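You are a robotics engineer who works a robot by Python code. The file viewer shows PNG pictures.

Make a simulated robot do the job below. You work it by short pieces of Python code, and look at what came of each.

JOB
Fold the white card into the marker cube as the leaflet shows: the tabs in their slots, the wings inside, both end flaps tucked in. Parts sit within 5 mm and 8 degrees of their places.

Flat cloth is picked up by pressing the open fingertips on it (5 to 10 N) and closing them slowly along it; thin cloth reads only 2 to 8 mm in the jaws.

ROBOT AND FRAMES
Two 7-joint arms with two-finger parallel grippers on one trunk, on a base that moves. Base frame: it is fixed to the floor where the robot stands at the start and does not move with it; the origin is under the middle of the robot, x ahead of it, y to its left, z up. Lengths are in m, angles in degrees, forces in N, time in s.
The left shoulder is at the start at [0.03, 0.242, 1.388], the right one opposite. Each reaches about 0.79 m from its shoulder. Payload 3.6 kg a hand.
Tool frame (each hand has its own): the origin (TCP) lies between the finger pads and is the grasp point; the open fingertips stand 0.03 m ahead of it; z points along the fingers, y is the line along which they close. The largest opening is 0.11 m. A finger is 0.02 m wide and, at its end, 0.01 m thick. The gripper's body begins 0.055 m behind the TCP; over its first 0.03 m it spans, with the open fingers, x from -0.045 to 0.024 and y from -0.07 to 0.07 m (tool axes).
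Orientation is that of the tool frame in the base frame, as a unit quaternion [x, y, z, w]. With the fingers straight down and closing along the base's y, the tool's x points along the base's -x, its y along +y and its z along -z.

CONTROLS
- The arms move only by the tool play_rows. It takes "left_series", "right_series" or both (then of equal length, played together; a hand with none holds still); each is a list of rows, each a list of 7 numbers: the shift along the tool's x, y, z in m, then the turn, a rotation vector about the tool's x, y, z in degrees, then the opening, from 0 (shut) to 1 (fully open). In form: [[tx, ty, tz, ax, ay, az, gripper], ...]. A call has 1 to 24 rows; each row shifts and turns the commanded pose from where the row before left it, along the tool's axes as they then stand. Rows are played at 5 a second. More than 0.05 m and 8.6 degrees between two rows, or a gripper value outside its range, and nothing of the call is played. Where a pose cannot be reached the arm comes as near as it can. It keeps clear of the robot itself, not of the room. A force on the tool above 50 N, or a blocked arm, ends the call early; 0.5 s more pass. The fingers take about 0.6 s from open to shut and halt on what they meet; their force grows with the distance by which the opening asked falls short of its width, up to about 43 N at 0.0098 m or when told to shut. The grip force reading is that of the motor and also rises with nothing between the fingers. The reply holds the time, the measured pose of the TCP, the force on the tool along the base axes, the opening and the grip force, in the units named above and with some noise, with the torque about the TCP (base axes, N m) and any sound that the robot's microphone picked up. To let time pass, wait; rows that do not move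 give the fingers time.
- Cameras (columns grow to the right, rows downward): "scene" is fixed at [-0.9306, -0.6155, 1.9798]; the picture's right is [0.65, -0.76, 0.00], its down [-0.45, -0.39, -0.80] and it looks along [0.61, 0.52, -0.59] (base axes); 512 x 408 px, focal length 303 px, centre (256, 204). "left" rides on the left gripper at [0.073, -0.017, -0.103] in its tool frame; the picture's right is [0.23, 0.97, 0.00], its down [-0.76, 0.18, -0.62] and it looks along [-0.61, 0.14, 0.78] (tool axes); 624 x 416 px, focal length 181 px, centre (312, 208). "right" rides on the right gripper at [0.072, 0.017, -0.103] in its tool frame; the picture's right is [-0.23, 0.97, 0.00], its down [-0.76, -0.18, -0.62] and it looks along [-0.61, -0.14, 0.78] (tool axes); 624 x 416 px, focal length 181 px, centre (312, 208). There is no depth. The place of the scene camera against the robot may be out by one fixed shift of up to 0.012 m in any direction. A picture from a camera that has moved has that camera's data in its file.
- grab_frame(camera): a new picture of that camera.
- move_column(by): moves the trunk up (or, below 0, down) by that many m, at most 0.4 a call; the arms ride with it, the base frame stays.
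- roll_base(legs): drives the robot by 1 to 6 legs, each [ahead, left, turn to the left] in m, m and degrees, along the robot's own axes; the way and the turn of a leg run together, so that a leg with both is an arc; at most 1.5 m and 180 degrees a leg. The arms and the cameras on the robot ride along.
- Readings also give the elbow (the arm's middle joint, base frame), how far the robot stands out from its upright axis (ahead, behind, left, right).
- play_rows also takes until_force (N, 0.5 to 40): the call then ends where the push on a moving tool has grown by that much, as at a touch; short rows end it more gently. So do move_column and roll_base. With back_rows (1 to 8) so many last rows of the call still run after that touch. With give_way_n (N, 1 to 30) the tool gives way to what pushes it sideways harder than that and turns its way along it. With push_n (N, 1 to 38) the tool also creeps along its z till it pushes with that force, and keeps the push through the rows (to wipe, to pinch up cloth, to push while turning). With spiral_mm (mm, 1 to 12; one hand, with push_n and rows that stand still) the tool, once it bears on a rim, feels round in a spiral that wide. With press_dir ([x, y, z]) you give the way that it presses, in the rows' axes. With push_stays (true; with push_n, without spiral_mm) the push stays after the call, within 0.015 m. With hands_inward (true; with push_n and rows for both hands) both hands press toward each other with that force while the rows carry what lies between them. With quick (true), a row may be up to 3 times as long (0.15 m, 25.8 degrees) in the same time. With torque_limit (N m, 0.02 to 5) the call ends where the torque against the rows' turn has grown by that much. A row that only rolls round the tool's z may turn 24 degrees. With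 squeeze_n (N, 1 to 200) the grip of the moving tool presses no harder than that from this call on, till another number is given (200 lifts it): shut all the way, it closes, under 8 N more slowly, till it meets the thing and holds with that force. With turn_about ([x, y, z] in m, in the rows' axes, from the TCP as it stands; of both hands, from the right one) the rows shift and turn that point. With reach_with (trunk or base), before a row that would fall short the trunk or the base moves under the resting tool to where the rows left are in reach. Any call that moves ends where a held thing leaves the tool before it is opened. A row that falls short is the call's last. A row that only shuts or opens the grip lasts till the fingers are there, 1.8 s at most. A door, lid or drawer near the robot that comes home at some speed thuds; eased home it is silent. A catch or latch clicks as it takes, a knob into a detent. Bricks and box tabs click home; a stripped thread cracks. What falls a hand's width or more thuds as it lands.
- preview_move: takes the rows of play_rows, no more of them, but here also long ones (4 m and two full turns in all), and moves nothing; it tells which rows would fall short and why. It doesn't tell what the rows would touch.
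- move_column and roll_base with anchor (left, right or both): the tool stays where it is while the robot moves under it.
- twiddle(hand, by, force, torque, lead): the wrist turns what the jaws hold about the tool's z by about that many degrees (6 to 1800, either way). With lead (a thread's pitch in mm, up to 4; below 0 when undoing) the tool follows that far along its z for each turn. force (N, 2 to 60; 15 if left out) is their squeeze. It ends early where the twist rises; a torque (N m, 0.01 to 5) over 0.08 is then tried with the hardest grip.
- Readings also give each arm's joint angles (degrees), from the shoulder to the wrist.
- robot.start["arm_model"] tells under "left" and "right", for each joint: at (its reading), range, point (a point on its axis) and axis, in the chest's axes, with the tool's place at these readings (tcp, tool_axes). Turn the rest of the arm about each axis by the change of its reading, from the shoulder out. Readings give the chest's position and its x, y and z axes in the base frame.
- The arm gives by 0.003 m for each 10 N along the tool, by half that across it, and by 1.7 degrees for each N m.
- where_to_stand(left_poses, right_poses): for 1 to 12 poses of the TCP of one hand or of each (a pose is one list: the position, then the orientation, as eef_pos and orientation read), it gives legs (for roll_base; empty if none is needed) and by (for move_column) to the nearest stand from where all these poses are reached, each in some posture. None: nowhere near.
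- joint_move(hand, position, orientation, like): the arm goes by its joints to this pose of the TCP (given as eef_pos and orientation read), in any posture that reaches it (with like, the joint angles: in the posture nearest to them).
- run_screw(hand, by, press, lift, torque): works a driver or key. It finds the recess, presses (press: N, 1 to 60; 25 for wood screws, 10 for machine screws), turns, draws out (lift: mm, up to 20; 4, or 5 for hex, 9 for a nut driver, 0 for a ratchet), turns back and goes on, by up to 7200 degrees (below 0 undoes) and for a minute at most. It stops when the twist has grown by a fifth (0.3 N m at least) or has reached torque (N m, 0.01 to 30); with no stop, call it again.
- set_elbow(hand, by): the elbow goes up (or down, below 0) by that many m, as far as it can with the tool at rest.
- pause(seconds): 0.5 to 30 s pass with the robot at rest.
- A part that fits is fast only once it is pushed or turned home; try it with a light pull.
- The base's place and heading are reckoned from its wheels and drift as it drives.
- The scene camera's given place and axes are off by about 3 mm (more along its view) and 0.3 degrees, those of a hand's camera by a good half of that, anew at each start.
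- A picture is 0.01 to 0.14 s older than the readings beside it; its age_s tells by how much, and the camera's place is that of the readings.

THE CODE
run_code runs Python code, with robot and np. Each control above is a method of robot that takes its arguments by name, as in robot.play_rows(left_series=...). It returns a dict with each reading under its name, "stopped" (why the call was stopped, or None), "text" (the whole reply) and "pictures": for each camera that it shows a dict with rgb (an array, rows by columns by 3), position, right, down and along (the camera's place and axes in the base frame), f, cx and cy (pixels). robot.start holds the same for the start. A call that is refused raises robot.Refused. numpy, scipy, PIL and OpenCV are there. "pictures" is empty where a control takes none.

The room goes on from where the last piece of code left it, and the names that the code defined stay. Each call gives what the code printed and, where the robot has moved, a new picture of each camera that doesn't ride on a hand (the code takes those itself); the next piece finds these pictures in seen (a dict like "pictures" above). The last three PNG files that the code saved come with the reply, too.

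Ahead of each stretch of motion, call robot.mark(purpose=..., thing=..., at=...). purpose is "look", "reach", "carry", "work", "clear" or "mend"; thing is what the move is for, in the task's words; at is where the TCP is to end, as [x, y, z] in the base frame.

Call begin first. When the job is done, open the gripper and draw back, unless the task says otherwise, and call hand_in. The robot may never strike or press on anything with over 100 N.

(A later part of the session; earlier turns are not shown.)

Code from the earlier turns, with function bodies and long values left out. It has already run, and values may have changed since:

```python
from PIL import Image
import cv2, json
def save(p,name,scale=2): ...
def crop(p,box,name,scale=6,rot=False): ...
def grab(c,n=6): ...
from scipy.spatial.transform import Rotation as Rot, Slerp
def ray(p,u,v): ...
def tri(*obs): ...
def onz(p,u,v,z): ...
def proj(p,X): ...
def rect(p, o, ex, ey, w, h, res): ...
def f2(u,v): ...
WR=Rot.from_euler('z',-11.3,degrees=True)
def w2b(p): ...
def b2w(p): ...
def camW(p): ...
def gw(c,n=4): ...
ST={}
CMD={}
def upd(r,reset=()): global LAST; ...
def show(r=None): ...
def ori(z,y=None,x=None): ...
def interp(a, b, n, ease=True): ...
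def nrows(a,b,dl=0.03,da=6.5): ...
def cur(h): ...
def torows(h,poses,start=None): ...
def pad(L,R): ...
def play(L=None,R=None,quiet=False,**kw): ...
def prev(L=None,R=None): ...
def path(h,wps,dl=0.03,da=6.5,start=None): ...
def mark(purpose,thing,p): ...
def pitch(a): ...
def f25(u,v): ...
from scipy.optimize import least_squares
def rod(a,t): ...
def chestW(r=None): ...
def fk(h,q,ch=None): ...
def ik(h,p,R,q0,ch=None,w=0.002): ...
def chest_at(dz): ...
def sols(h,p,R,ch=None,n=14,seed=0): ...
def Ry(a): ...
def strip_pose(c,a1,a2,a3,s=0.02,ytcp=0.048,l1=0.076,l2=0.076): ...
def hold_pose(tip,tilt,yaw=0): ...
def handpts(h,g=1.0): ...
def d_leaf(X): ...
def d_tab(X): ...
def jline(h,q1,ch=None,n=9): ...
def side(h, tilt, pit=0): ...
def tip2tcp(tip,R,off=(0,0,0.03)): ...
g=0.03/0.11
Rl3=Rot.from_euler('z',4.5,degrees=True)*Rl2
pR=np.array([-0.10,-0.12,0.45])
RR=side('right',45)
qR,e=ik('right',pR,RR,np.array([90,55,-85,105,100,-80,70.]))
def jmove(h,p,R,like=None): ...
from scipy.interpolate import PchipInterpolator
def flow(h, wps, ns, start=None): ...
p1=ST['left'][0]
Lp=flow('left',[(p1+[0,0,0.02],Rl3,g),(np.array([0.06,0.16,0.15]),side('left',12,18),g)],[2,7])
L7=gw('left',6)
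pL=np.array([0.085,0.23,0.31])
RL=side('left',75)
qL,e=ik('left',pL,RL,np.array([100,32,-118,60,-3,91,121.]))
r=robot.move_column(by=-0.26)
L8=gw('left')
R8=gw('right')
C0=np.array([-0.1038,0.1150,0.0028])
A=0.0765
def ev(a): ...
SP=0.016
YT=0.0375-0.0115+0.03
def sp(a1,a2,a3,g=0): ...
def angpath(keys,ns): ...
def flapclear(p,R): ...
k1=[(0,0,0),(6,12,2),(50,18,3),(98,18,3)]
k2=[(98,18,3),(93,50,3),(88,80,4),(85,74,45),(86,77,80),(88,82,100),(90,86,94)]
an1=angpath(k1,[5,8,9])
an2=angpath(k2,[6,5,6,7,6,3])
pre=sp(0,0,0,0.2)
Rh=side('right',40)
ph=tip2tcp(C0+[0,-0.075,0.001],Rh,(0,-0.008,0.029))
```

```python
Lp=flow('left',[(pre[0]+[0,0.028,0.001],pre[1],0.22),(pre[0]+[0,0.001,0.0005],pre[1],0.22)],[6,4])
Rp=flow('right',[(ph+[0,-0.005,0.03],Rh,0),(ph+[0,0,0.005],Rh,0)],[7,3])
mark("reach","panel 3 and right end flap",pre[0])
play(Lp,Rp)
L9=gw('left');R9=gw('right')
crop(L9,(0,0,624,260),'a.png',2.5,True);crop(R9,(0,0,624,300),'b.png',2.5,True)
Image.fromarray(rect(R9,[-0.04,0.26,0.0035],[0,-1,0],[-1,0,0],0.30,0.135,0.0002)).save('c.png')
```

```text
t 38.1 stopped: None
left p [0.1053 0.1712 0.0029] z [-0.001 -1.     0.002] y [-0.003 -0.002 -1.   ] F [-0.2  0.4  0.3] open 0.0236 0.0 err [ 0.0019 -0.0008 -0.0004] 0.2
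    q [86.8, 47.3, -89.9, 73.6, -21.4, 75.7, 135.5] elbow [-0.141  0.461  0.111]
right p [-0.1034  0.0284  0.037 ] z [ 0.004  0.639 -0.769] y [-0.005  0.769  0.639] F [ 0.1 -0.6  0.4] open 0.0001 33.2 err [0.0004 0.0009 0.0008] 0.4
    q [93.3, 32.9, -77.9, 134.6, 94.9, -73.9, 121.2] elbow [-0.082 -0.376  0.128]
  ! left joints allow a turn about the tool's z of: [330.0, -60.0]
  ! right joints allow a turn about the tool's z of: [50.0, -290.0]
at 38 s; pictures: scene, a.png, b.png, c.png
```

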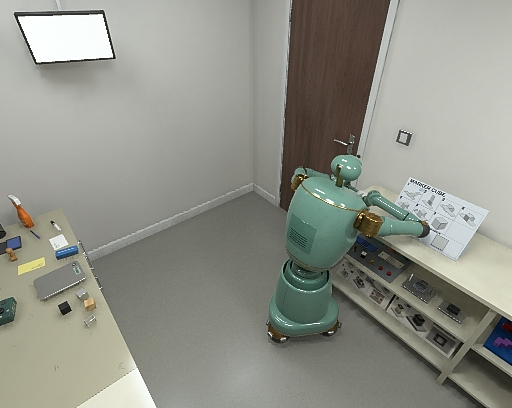

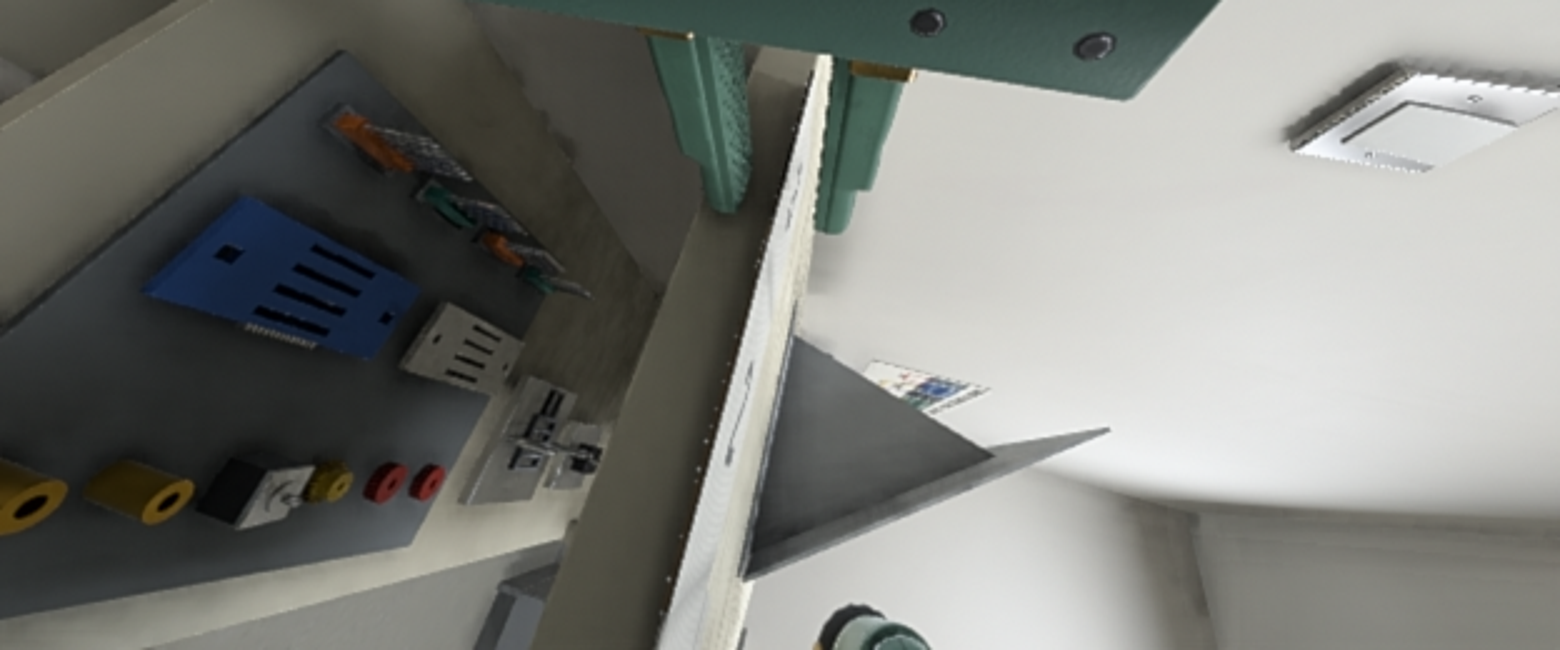

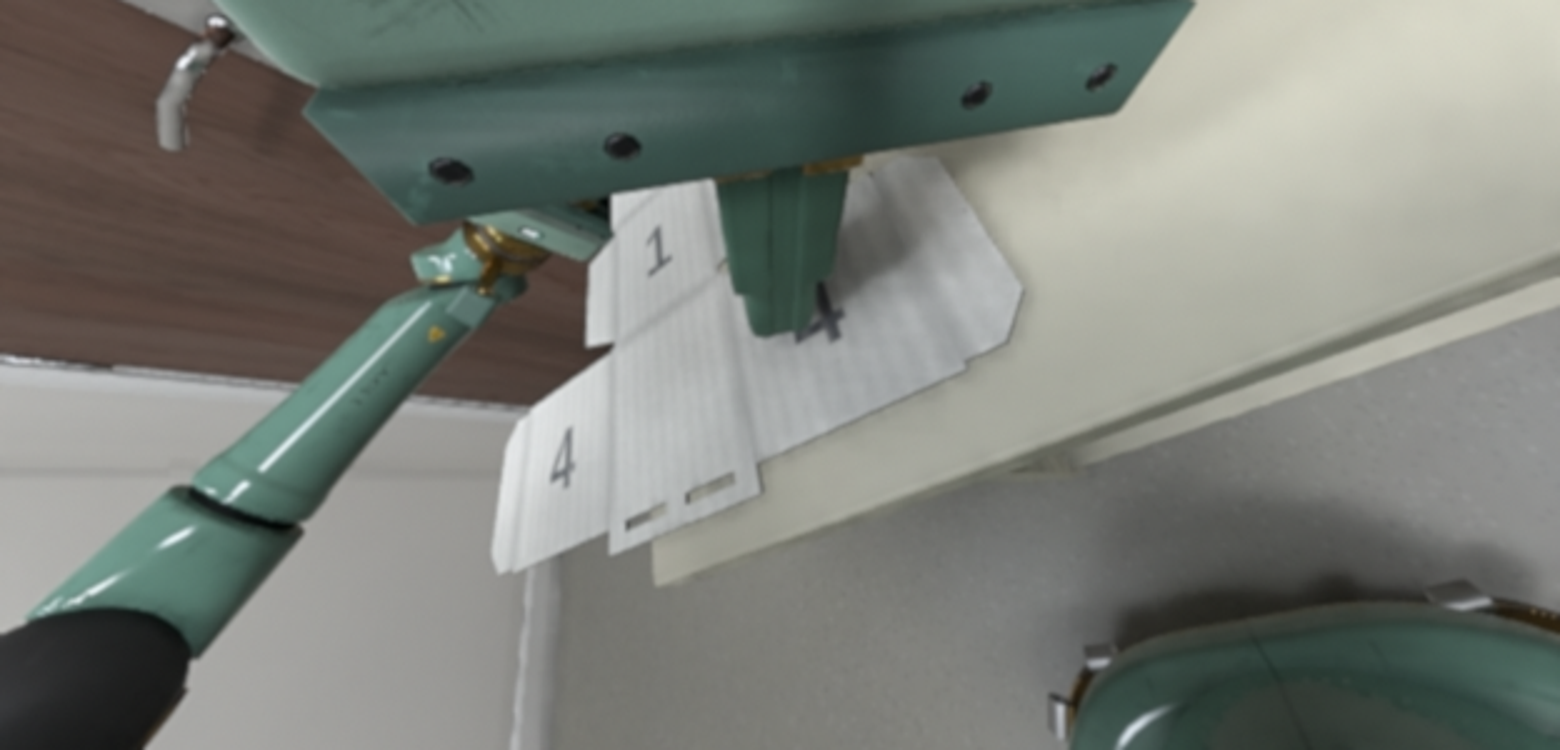

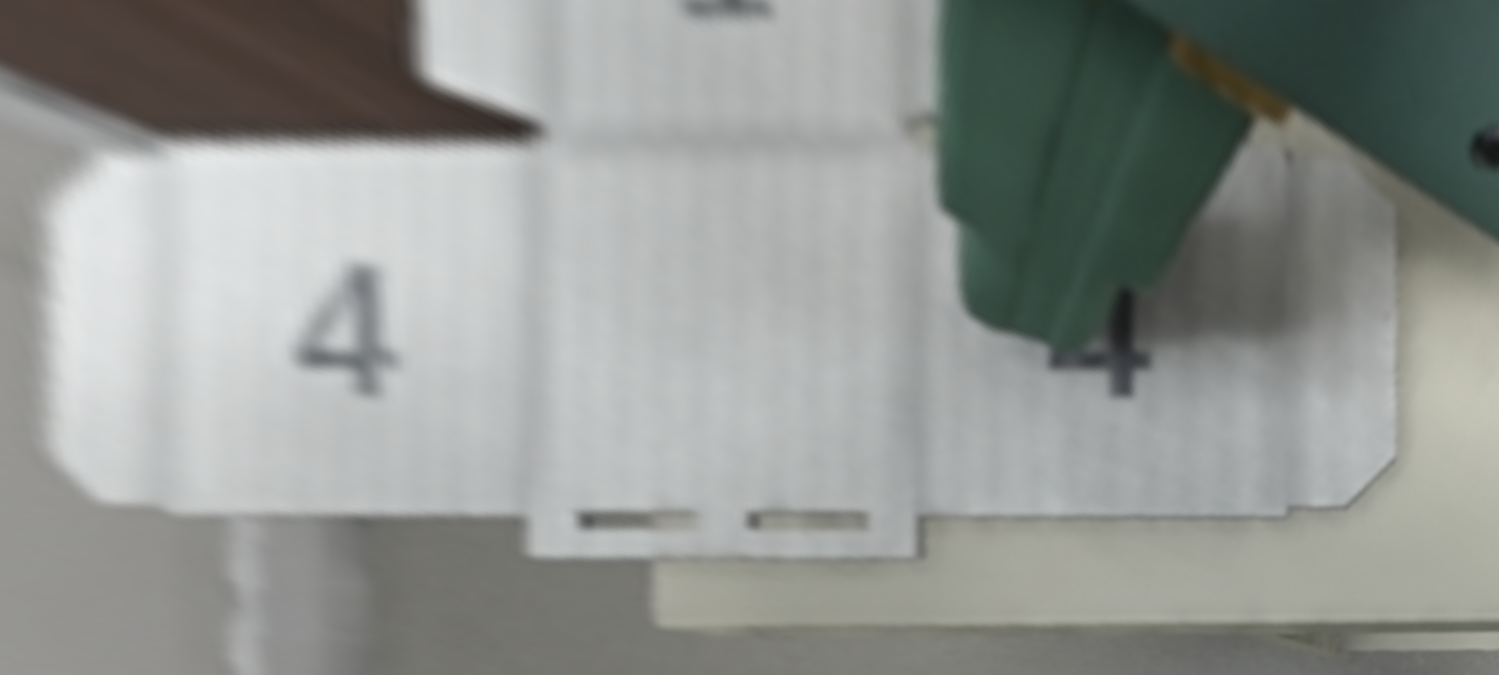

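```python
mark("work","right end flap (hold the card down)",ph)
dnr=[float(v) for v in Rh.inv().apply([0,0,-1])]
play(None,[cur('right')]*6,push_n=6,press_dir=dnr,push_stays=True)
mark("reach","panel 3",pre[0])
play([(CMD['left'][0],CMD['left'][1],0.0)],squeeze_n=15)
def card_polys(c,a1,a2,a3,wl=0,wr=0,bl=0,br=0,tl=0,tr=0,yaw=0):
    P={};Y=np.array([0,1,0.]);X=np.array([1,0,0.])
    P['base']=np.array([[A/2,.0387,0],[-.0455,.0387,0],[-.0455,-.0387,0],[A/2,-.0387,0]])
    for s in (1,-1): P['slot%d'%s]=np.array([[-.0363,s*.005,0],[-.0401,s*.005,0],[-.0401,s*.0292,0],[-.0363,s*.0292,0]])
    h=np.array([A/2,0,0]);e=ev(a1);n=ev(a1+90)
    P['1']=np.array([h+.0363*Y,h+A*e+.0363*Y,h+A*e-.0363*Y,h-.0363*Y])
    for s,w in ((1,wl),(-1,wr)):
        d=s*Y*np.cos(np.radians(w))+n*np.sin(np.radians(w));o=h+s*.0363*Y
        P['w%d'%s]=np.array([o+.003*e,o+.0105*e+.024*d,o+.0645*e+.024*d,o+.070*e])
    h=h+A*e;e=ev(a1+a2);P['2']=np.array([h+.0385*Y,h+A*e+.0385*Y,h+A*e-.0385*Y,h-.0385*Y])
    h=h+A*e;e=ev(a1+a2+a3);l=.0755
    P['3']=np.array([h+a*e+b*Y for a,b in [(0,.0372),(l,.0372),(l,.028),(l+.002,.027),(l+.002,.007),(l,.006),(l,-.006),(l+.002,-.007),(l+.002,-.027),(l,-.028),(l,-.0372),(0,-.0372)]])
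    for s,b,t in ((1,bl,tl),(-1,br,tr)):
        f=lambda a:np.array([0,s*np.cos(np.radians(a)),np.sin(np.radians(a))])
        o=s*.0387*Y;H=o+.0745*f(b);d=f(b+t)
        P['f%d'%s]=np.array([o+.0371*X,H+.0371*X,H-.0371*X,o-.0371*X])
        P['t%d'%s]=np.array([H+.0352*X,H+.0352*X+.012*d,H+.0255*X+.022*d,H-.0255*X+.022*d,H-.0352*X+.012*d,H-.0352*X])
    Rz=Rot.from_euler('z',yaw,degrees=True)
    return {k:Rz.apply(v)+c for k,v in P.items()}
def finger_polys(h,pose=None,op=None):
    p,R=(pose or ST[h])[:2];o=(LAST[h+'_opening'] if op is None else op)/2
    return {h+str(s):p+R.apply([[.01,s*o,-0.02],[.01,s*o,.03],[-.01,s*o,.03],[-.01,s*o,-.02]]) for s in (1,-1)}
def view(p,target,fov=0.2,n=900,up=(0,0,1),polys=None,name=None):
    # virtual camera at the same place, looking at target, upright
    d=np.asarray(target,float)-p['position'];D=np.linalg.norm(d);d/=D
    r=np.cross(d,up);r/=np.linalg.norm(r);dn=np.cross(d,r)
    im=rect(p,np.asarray(target)-r*fov/2-dn*fov/2,r,dn,fov+1e-9,fov+1e-9,fov/n).copy()
    q=dict(position=p['position'],along=d,right=r,down=dn,f=D/(fov/n),cx=n/2,cy=n/2,rgb=im.copy())
    for k,v in (polys or {}).items():
        if ((v-p['position'])@d).min()>0.01:
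            cv2.polylines(im,[np.round(proj(q,v)*16).astype(np.int32)],True,(255,255,0) if k.startswith(('left','right')) else (255,0,0),1,cv2.LINE_AA,4)
    q['im']=im
    if name: Image.fromarray(im).save(name)
    return q
L9=gw('left');R9=gw('right')
pl={**card_polys(C0,0,0,0),**finger_polys('left'),**finger_polys('right')}
view(L9,ST['left'][0]+[-0.02,-0.025,0],0.14,polys=pl,name='a.png');view(R9,C0+[0,-0.04,0],0.2,polys=pl,name='b.png');
```

```text
t 39.4 stopped: None
left p [0.1052 0.1706 0.0031] z [-0.001 -1.     0.002] y [-0.003 -0.002 -1.   ] F [-0.4 -0.4  0. ] open 0.0236 0.0 err [ 0.0018 -0.0014 -0.0002] 0.2
    q [86.8, 47.3, -89.9, 73.7, -21.4, 75.6, 135.6] elbow [-0.141  0.461  0.111]
right p [-0.1035  0.0283  0.0318] z [ 0.008  0.641 -0.767] y [-0.004  0.768  0.641] F [ 1.9 -0.9  5.1] open 0.0001 33.3 err [0. 0. 0.] 0.0
    q [92.5, 33.1, -78.1, 134.7, 93.8, -73.5, 120.8] elbow [-0.085 -0.377  0.124]
  ! left_mean force: [0.18, -0.11, 0.11]
  ! right_mean force: [0.95, 0.02, 2.81]
  ! right joints allow a turn about the tool's z of: [50.0, -290.0]
t 41.6 stopped: None
left p [0.1049 0.1714 0.0025] z [-0.001 -1.     0.005] y [-0.002 -0.004 -1.   ] F [3.9 1.  1.5] open 0.0006 42.6 err [ 0.0014 -0.0006 -0.0008] 0.3
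    q [86.8, 47.3, -89.8, 73.7, -21.3, 75.6, 135.6] elbow [-0.141  0.461  0.111]
right p [-0.104   0.0281  0.0317] z [ 0.004  0.641 -0.768] y [-0.005  0.768  0.641] F [-2.7 -0.5  6.8] open 0.0001 33.0 err [-0.0005 -0.0002 -0.0001] 0.3
    q [92.5, 33.2, -78.1, 134.7, 93.9, -73.4, 120.6] elbow [-0.086 -0.377  0.124]
  ! left_mean force: [0.56, 0.2, 0.27]
  ! right_mean force: [1.14, -0.1, 5.49]
  ! left joints allow a turn about the tool's z of: [330.0, -60.0]
at 42 s; pictures: scene, a.png, b.png
```

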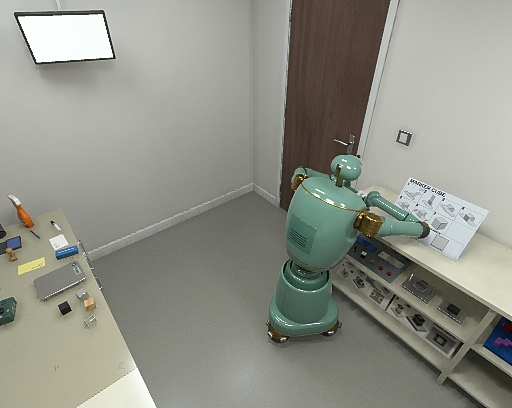

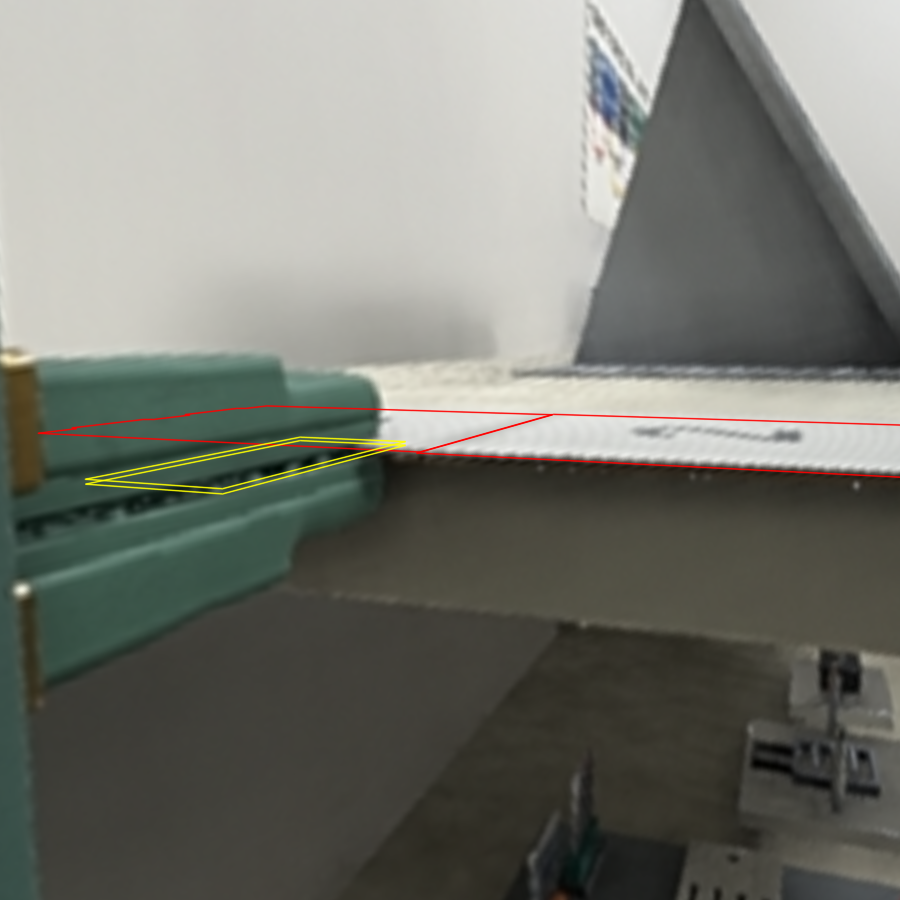

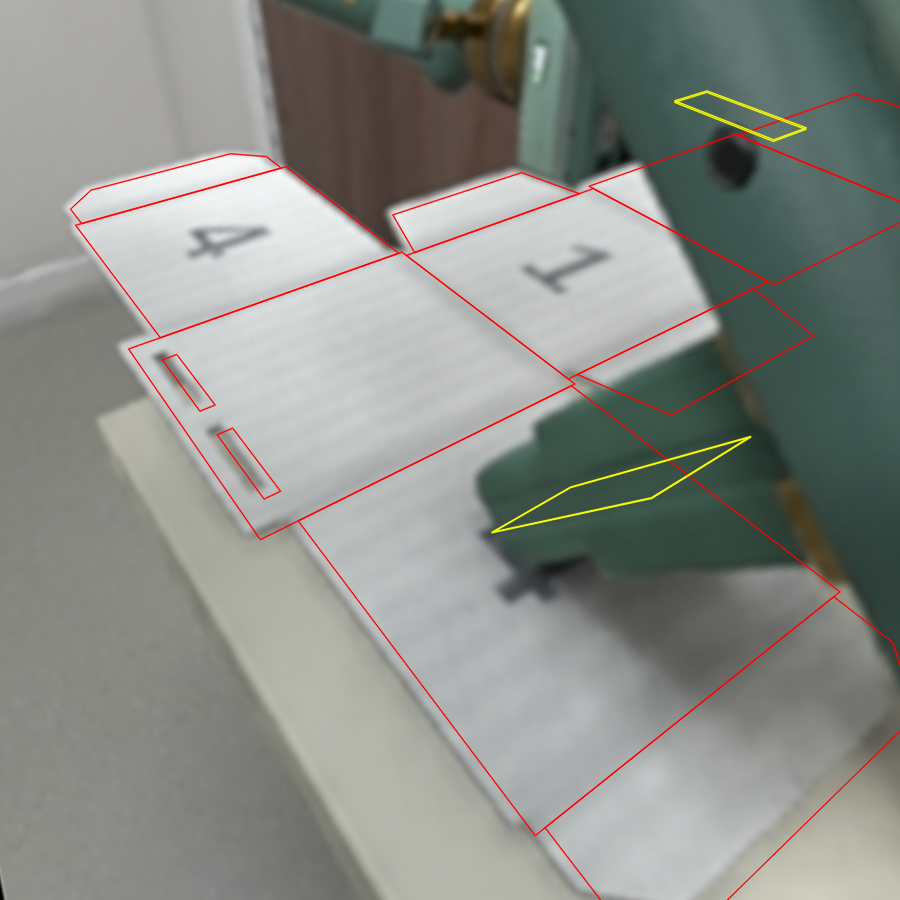

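```python
SP=0.0175
CMD['left']=(sp(0,0,0)[0]+[0,0,0.0002],CMD['left'][1])
Lp=[sp(*a) for a in an1]
mark("work","panel 1 (fold up)",Lp[-1][0])
play(Lp)
def look(st,tl,tr,fl=0.25,fr=0.2,over=True,n=4):
    global LP,RP
    LP=gw('left',n);RP=gw('right',n)
    pl={**card_polys(C0,*st[:3],**(st[3] if len(st)>3 else {})),**finger_polys('left'),**finger_polys('right')}
    a=view(LP,tl,fl,polys=pl,n=800);b=view(RP,tr,fr,polys=pl,n=800)
    for q,nm in ((a,'a.png'),(b,'b.png')): Image.fromarray(np.hstack([q['rgb'],q['im']]) if over else q['rgb']).save(nm)
    return a,b
look((98,18,3),C0+[0,0,0.09],C0+[0,0,0.04],0.3,0.22);
```

```text
t 46.4 stopped: None
left p [-0.1184  0.1741  0.1647] z [-0.001 -1.     0.005] y [0.876 0.002 0.483] F [-0.2 -1.5  1.9] open 0.0006 43.0 err [-0.0002  0.0031  0.0021] 0.3
    q [70.4, 88.9, -59.2, 138.8, -12.8, 47.3, 40.0] elbow [-0.325  0.564  0.193]
right p [-0.1038  0.0281  0.0318] z [ 0.005  0.643 -0.766] y [-0.007  0.766  0.643] F [-0.   0.2  6.1] open 0.0001 33.3 err [-0.0003 -0.0002  0.    ] 0.3
    q [92.4, 33.1, -78.1, 134.6, 94.0, -73.4, 120.5] elbow [-0.084 -0.377  0.127]
  ! left joints allow a turn about the tool's z of: [210.0, -130.0]
at 46 s; pictures: scene, a.png, b.png
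```

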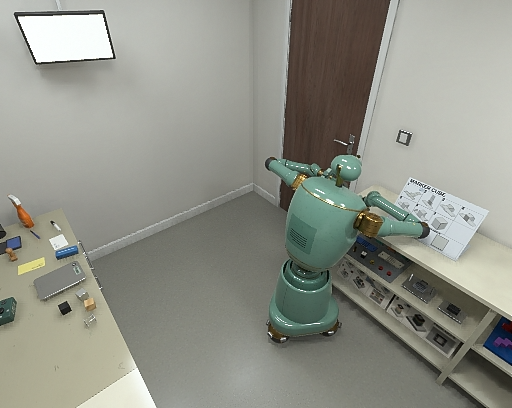

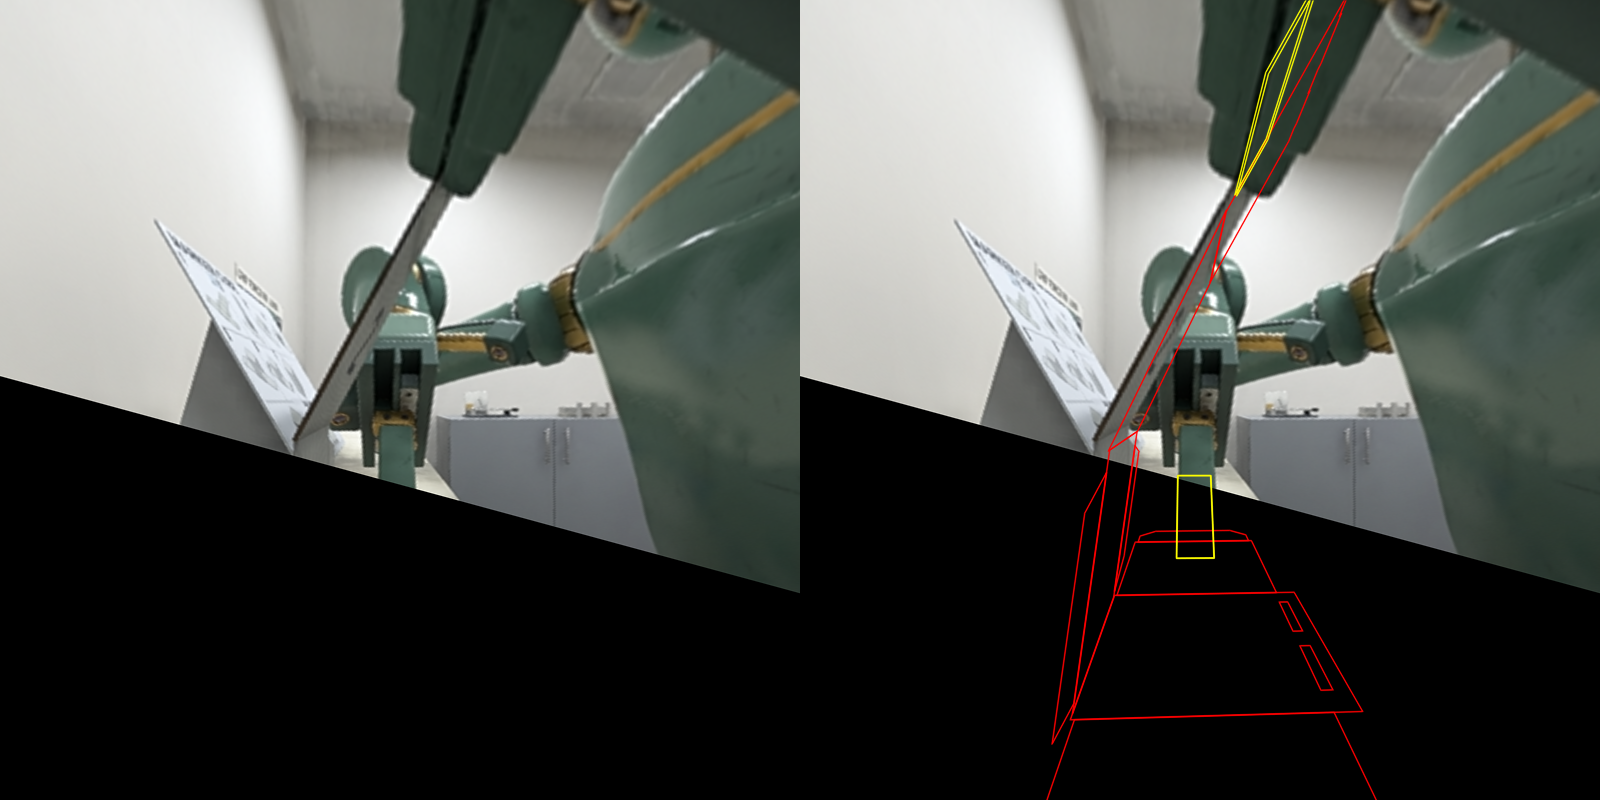

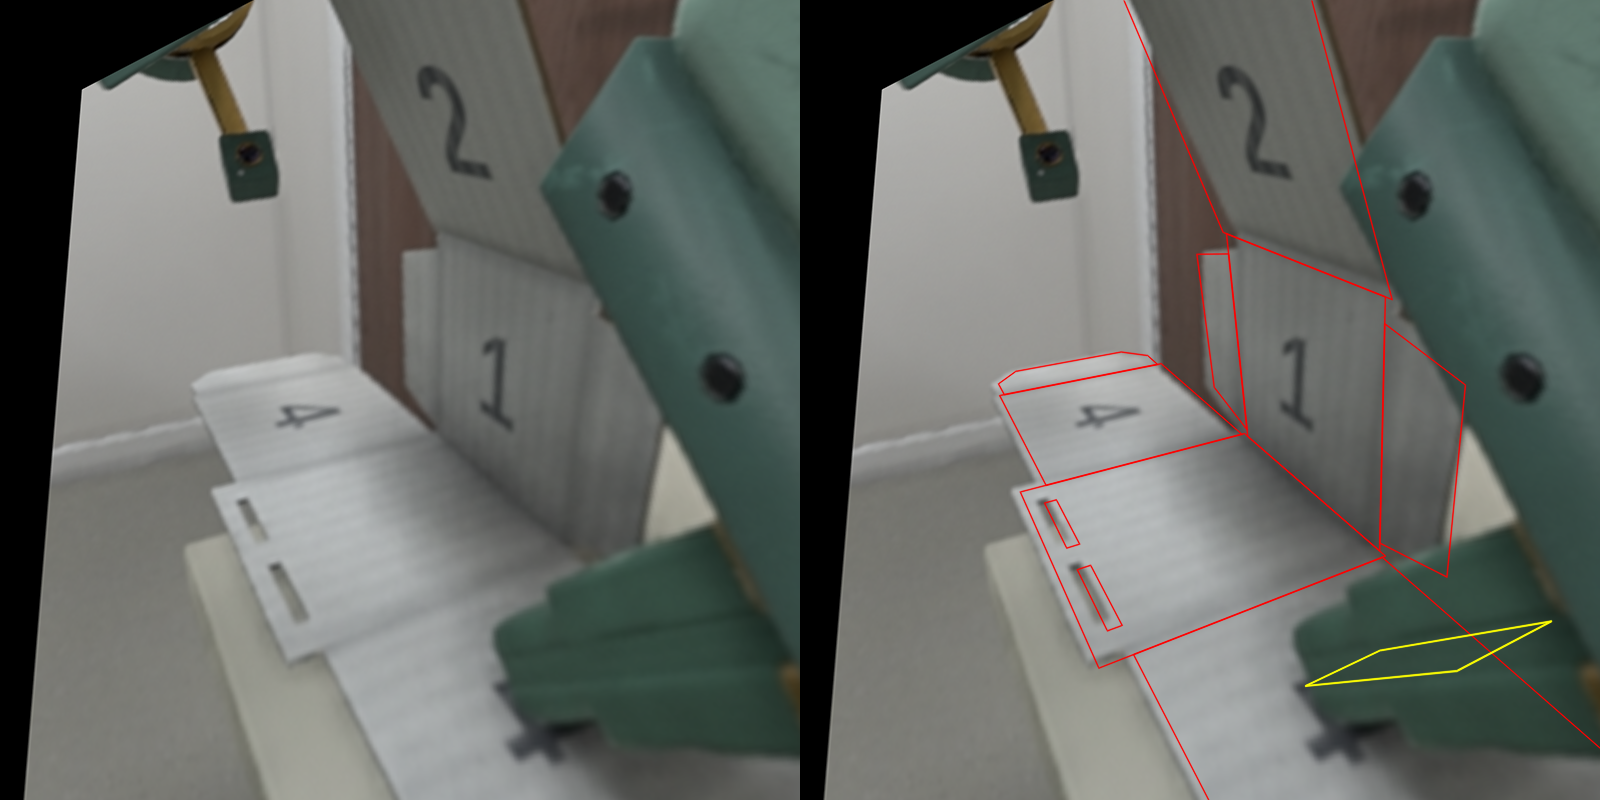

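```python
Lp=[sp(*a) for a in an2]
prev(Lp[:24]);prev(Lp[::2]+[sp(90,90,90)])
q=np.array(LAST['left_joint angles'])
for w in Lp[::3]:
    q,e=ik('left',w[0],w[1],q);print(q.round(0),round(e,2))
print(chestW()[0],LAST['trunk travel left (down, up)'])
```

```text
every row is in reach
every row is in reach
[ 70.  89. -60. 140. -13.  47.  35.] 0.0
[ 68.  91. -62. 142. -11.  46.  16.] 0.0
[ 66.  92. -66. 143. -11.  46.  -5.] 0.0
[ 63.  92. -70. 142. -12.  46. -30.] 0.0
[ 64.  91. -70. 141. -12.  46. -37.] 0.0
[ 64.  90. -70. 141. -12.  47. -56.] 0.0
[ 64.  89. -70. 140. -13.  47. -74.] 0.0
[ 63.  89. -70. 139. -13.  47. -92.] 0.0
[  62.   88.  -70.  138.  -14.   47. -108.] 0.0
[  61.   87.  -69.  137.  -14.   47. -124.] 0.0
[  60.   87.  -70.  137.  -14.   47. -132.] 0.0
[-0.3738  0.0087  0.2099] [-0.122, 0.641]
at 46 s; pictures: scene
```

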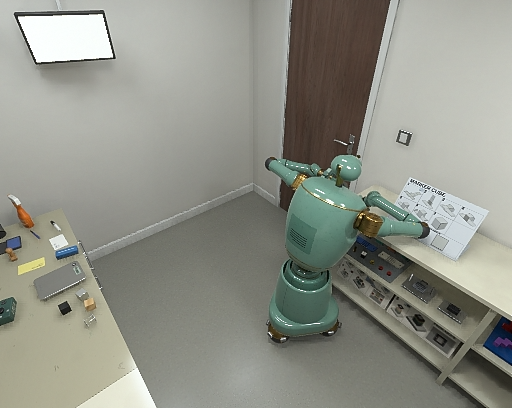

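```python
off=np.array([0,-0.002,0])
Lp=[(w[0]+off*min(1,(i+1)/4),w[1],0) for i,w in enumerate(sp(*a) for a in an2)]
mark("work","panels 2 and 3 (fold over)",Lp[-1][0])
play(Lp[:11],quiet=True);play(Lp[11:])
look((90,86,94),C0+[-0.02,0,0.03],C0+[-0.02,0,0.035],0.16,0.15);
```

```text
t 53.6 stopped: None
left p [-0.1416  0.171   0.0681] z [ 0.003 -1.    -0.004] y [-1.    -0.003  0.004] F [-0.4  1.8  0.4] open 0.0006 43.3 err [0.0002 0.002  0.001 ] 0.4
    q [54.1, 86.7, -65.2, 136.7, -15.0, 47.1, -131.6] elbow [-0.322  0.56   0.171]
right p [-0.1036  0.0281  0.0318] z [ 0.003  0.643 -0.766] y [-0.006  0.766  0.643] F [ 0.  -0.1  6.9] open 0.0001 33.1 err [-0.0001 -0.0001  0.    ] 0.3
    q [92.5, 33.2, -78.1, 134.6, 94.0, -73.4, 120.5] elbow [-0.086 -0.378  0.125]
  ! left joints allow a turn about the tool's z of: [40.0, -300.0]
at 54 s; pictures: scene, a.png, b.png
```

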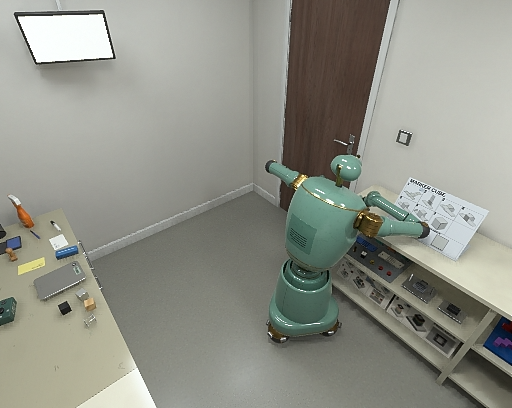

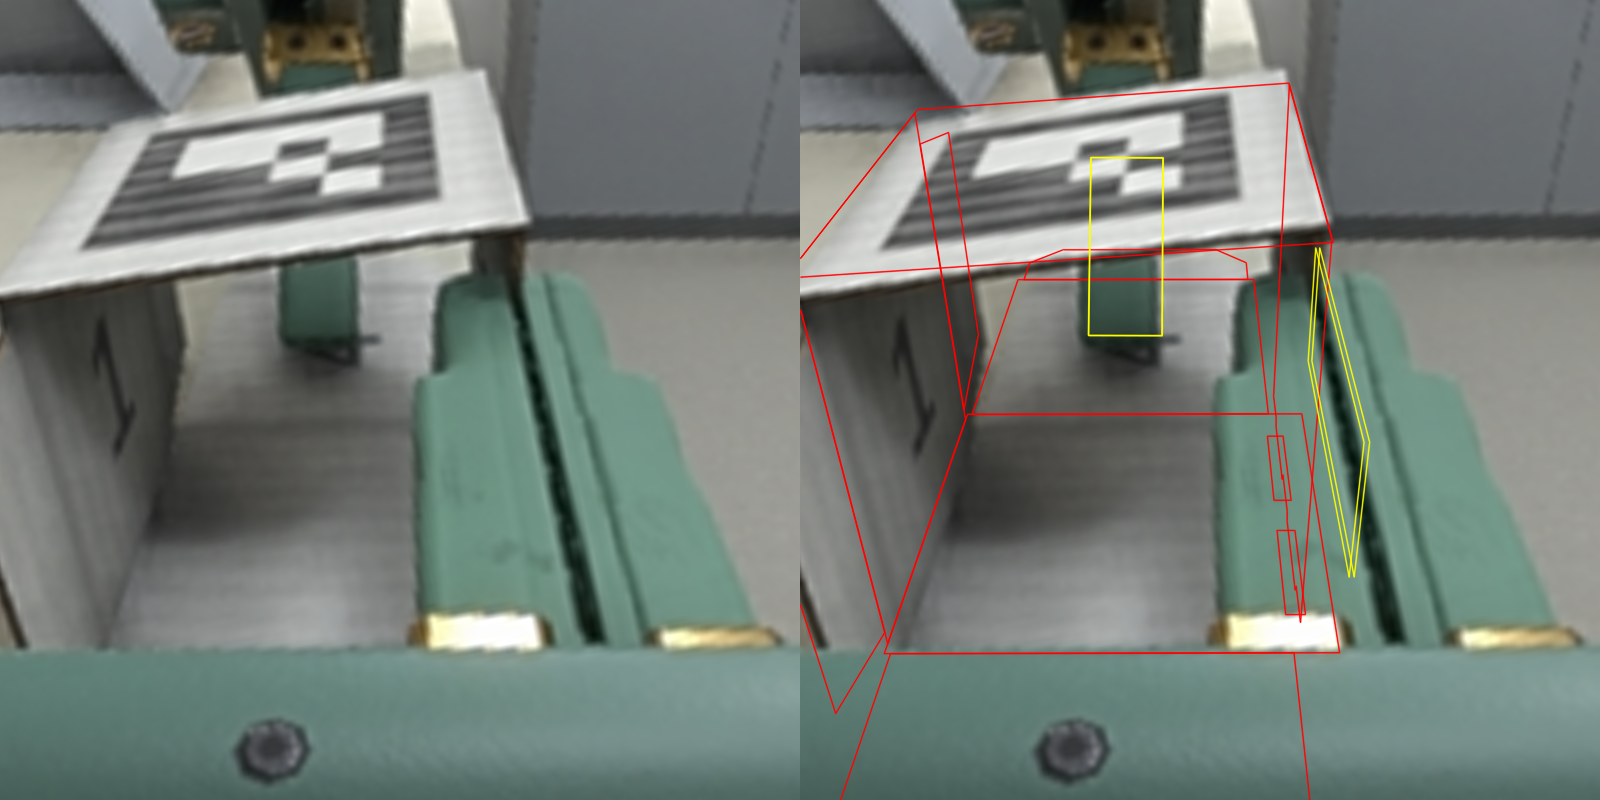

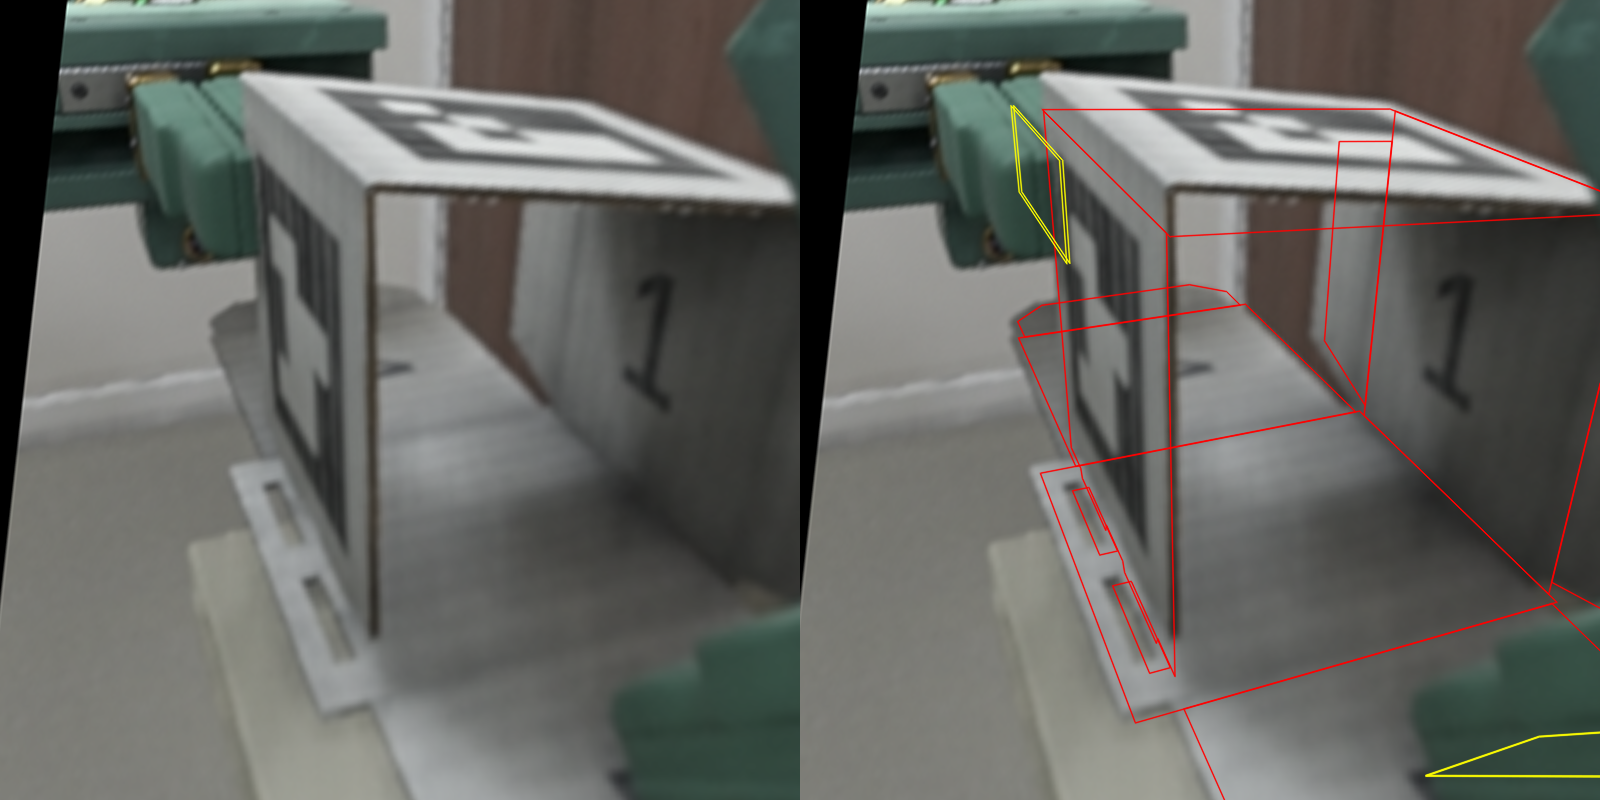

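```python
DEF=dict(x=C0[0],y=C0[1],z=C0[2],a1=90,a2=90,a3=90,wl=0,wr=0,bl=0,br=0,tl=0,tr=0,yaw=0)
def cp(s): 
    s=dict(s);return card_polys(np.array([s.pop('x'),s.pop('y'),s.pop('z')]),**s)
def fit(obs,free,s0):
    sc=np.array([0.001 if k in 'xyz' else 1 for k in free])
    def mk(v): return {**s0,**{k:s0[k]+d for k,d in zip(free,v*sc)}}
    def f(v):
        P=cp(mk(v));return np.concatenate([proj(q,P[k][i])-[u,w] for q,k,i,u,w in obs])
    o=least_squares(f,np.zeros(len(free)));s=mk(o.x)
    print({k:round(float(s[k]),4) for k in free},'res',o.fun.round(0));return s
a,b=look((90,86,94),C0+[-0.02,0,0.03],C0+[-0.02,0,0.035],0.16,0.15)
obs=[(b,'base',1,230,468),(b,'base',2,324,716),(b,'slot-1',2,338,665),(b,'slot-1',3,356,660),(b,'slot-1',1,303,581),(b,'slot-1',0,319,576),(b,'base',0,553,407),
(b,'2',2,370,187),(b,'3',10,374,637),(b,'2',1,244,76),(b,'2',3,793,203),(b,'2',0,585,103),(b,'f1',2,213,340),(b,'f-1',3,373,702)]
s=fit(obs,['x','y','z','yaw','a1','a2','a3'],DEF)
P=cp(s);print(P['3'][[2,9]]-[s['x'],s['y'],s['z']],P['slot1'].mean(0)-[s['x'],s['y'],s['z']])
view(RP,C0+[-0.038,-0.01,0.005],0.06,polys=P,name='b.png');view(RP,C0+[-0.038,-0.01,0.005],0.06,name='a.png');
```

```text
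{'x': -0.1046, 'y': 0.1207, 'z': 0.0004, 'yaw': 0.5091, 'a1': 89.4832, 'a2': 81.2583, 'a3': 99.5951} res [  2.   2.   0.  -6.  -0.  -3.   2.  -3.  -1.  -2.   1.  -2.  -9.   2.  -7.  -0.  -2.  -6.  -8.   3.  29.  12. -12.  11.  -3.  -2.  -2.  -6.]
[[-0.0364  0.0277  0.0133]
 [-0.0359 -0.0283  0.0133]] [-0.0384  0.0168  0.    ]
at 54 s; pictures: b.png, a.png
```

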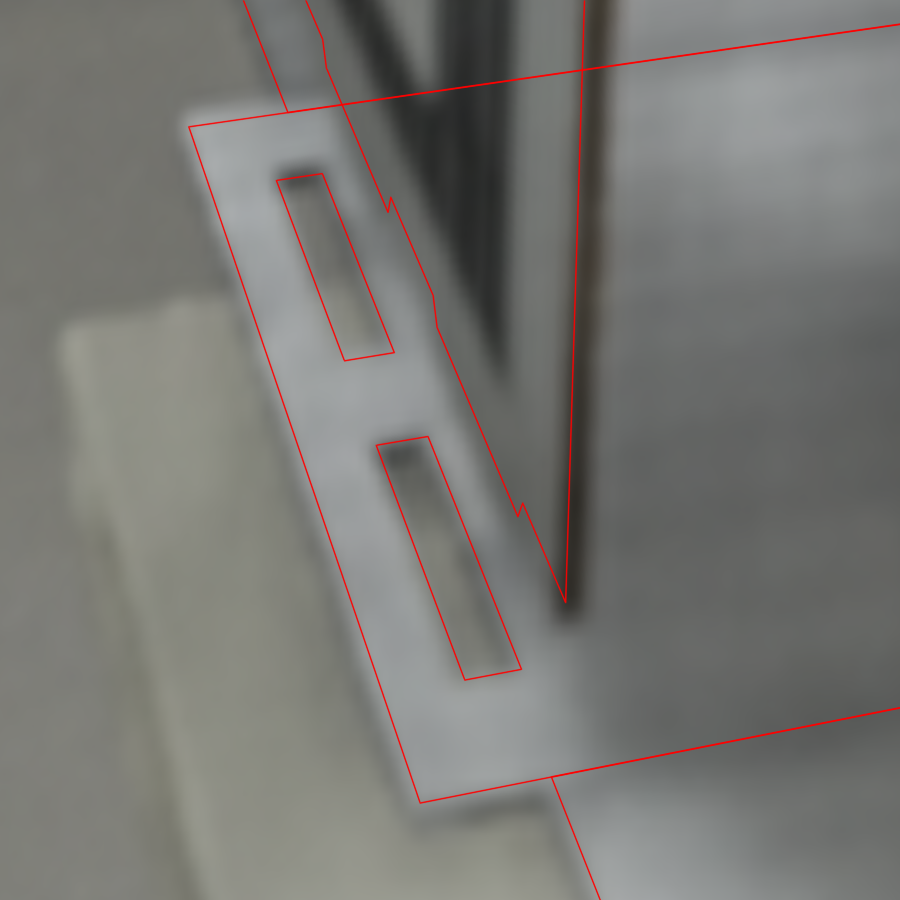

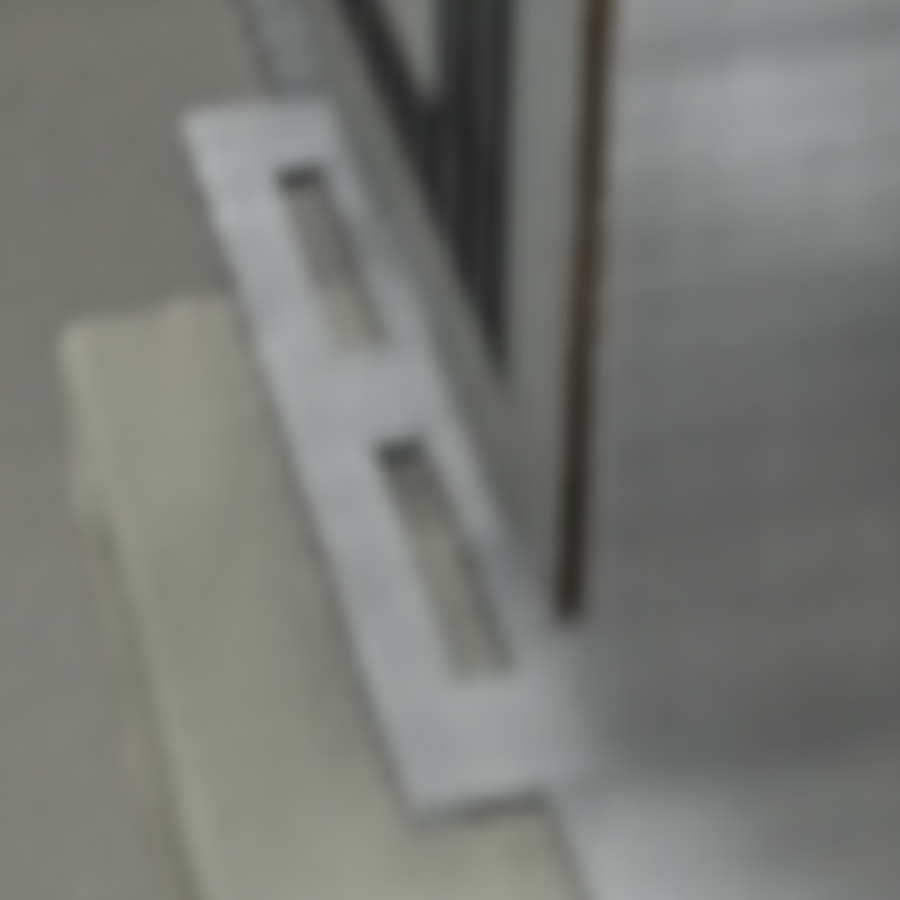

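```python
p,R,_=cur('left')
Lp=interp(cur('left'),(p+[-0.0014,0,-0.007],R,0),4)
mark("work","tabs into their slots",Lp[-1][0])
play(Lp,until_force=4)
RP=gw('right',6)
s2={**s,'a1':90,'a2':90,'a3':90}
q1=view(RP,C0+[-0.038,-0.01,0.005],0.06,n=800,polys=cp(s2));Image.fromarray(np.hstack([q1['rgb'],q1['im']])).save('a.png')
```

```text
t 54.7 stopped: None
left p [-0.1434  0.1707  0.0619] z [ 0.002 -1.    -0.002] y [-1.    -0.002  0.005] F [0.4 2.1 0.4] open 0.0006 43.1 err [-0.0002  0.0017  0.0018] 0.4
    q [53.3, 86.2, -65.7, 136.2, -15.1, 47.3, -132.9] elbow [-0.325  0.562  0.169]
right p [-0.1036  0.0281  0.0318] z [ 0.003  0.643 -0.766] y [-0.006  0.766  0.643] F [-0.5 -0.2  6.6] open 0.0001 33.5 err [-0.0001 -0.0001  0.    ] 0.3
    q [92.5, 33.2, -78.1, 134.6, 94.0, -73.4, 120.5] elbow [-0.086 -0.378  0.125]
  ! left joints allow a turn about the tool's z of: [40.0, -300.0]
at 55 s; pictures: scene, a.png
```

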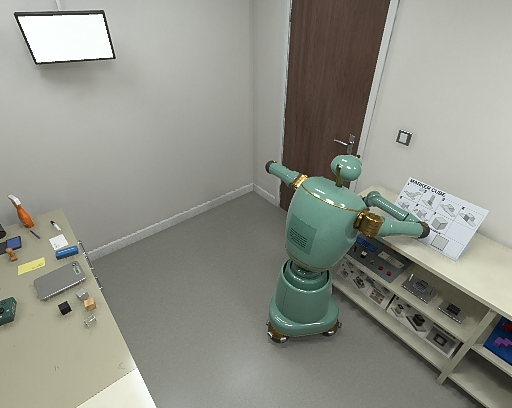

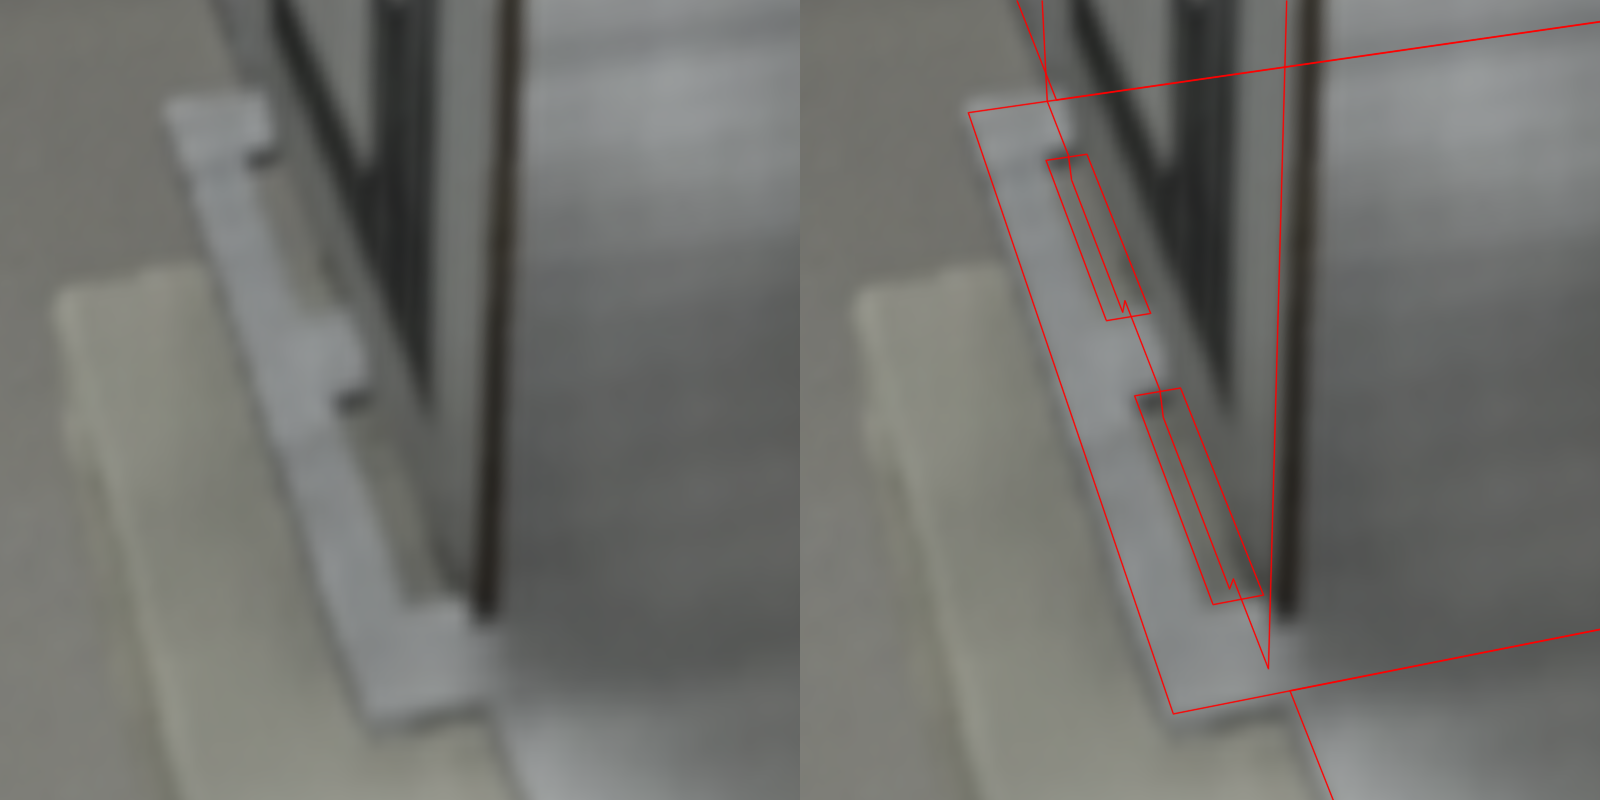

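```python
p,R,_=cur('left')
Lp=[(p+[-0.0008,0,-0.001*i],R,0) for i in range(1,10)]
play(Lp,until_force=6)
print(LAST['left_moment'])
RP=gw('right',6)
q1=view(RP,C0+[-0.038,-0.01,0.005],0.06,n=800,polys=cp(s2));Image.fromarray(np.hstack([q1['rgb'],q1['im']])).save('a.png')
```

```text
t 56.9 stopped: stopped in row 8 (left hand): the force on the tool changed by as much as was asked; the commanded pose now lies on the row's line, as far along as the tool got
left p [-0.1449  0.1711  0.0573] z [-0.    -1.     0.003] y [-1.     0.     0.005] F [-0.8  0.1  2.3] open 0.0006 43.2 err [0. 0. 0.] 0.0
    q [52.5, 85.9, -66.1, 135.7, -15.1, 47.7, -134.3] elbow [-0.325  0.558  0.169]
right p [-0.1036  0.028   0.0318] z [ 0.005  0.643 -0.766] y [-0.007  0.766  0.643] F [-1.  -1.   5.7] open 0.0001 33.0 err [-0.0001 -0.0002  0.    ] 0.3
    q [92.5, 33.2, -78.1, 134.6, 93.9, -73.4, 120.5] elbow [-0.086 -0.379  0.126]
  ! left joints allow a turn about the tool's z of: [40.0, -310.0]
  ! heard: click, click, click, click, click, click, click, click
  ! stopped in row 8 (left hand): the force on the tool changed by as much as was asked; the commanded pose now lies on the row's line, as far along as the tool got
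[0.07, -0.05, -0.01]
at 57 s; pictures: scene, a.png
```

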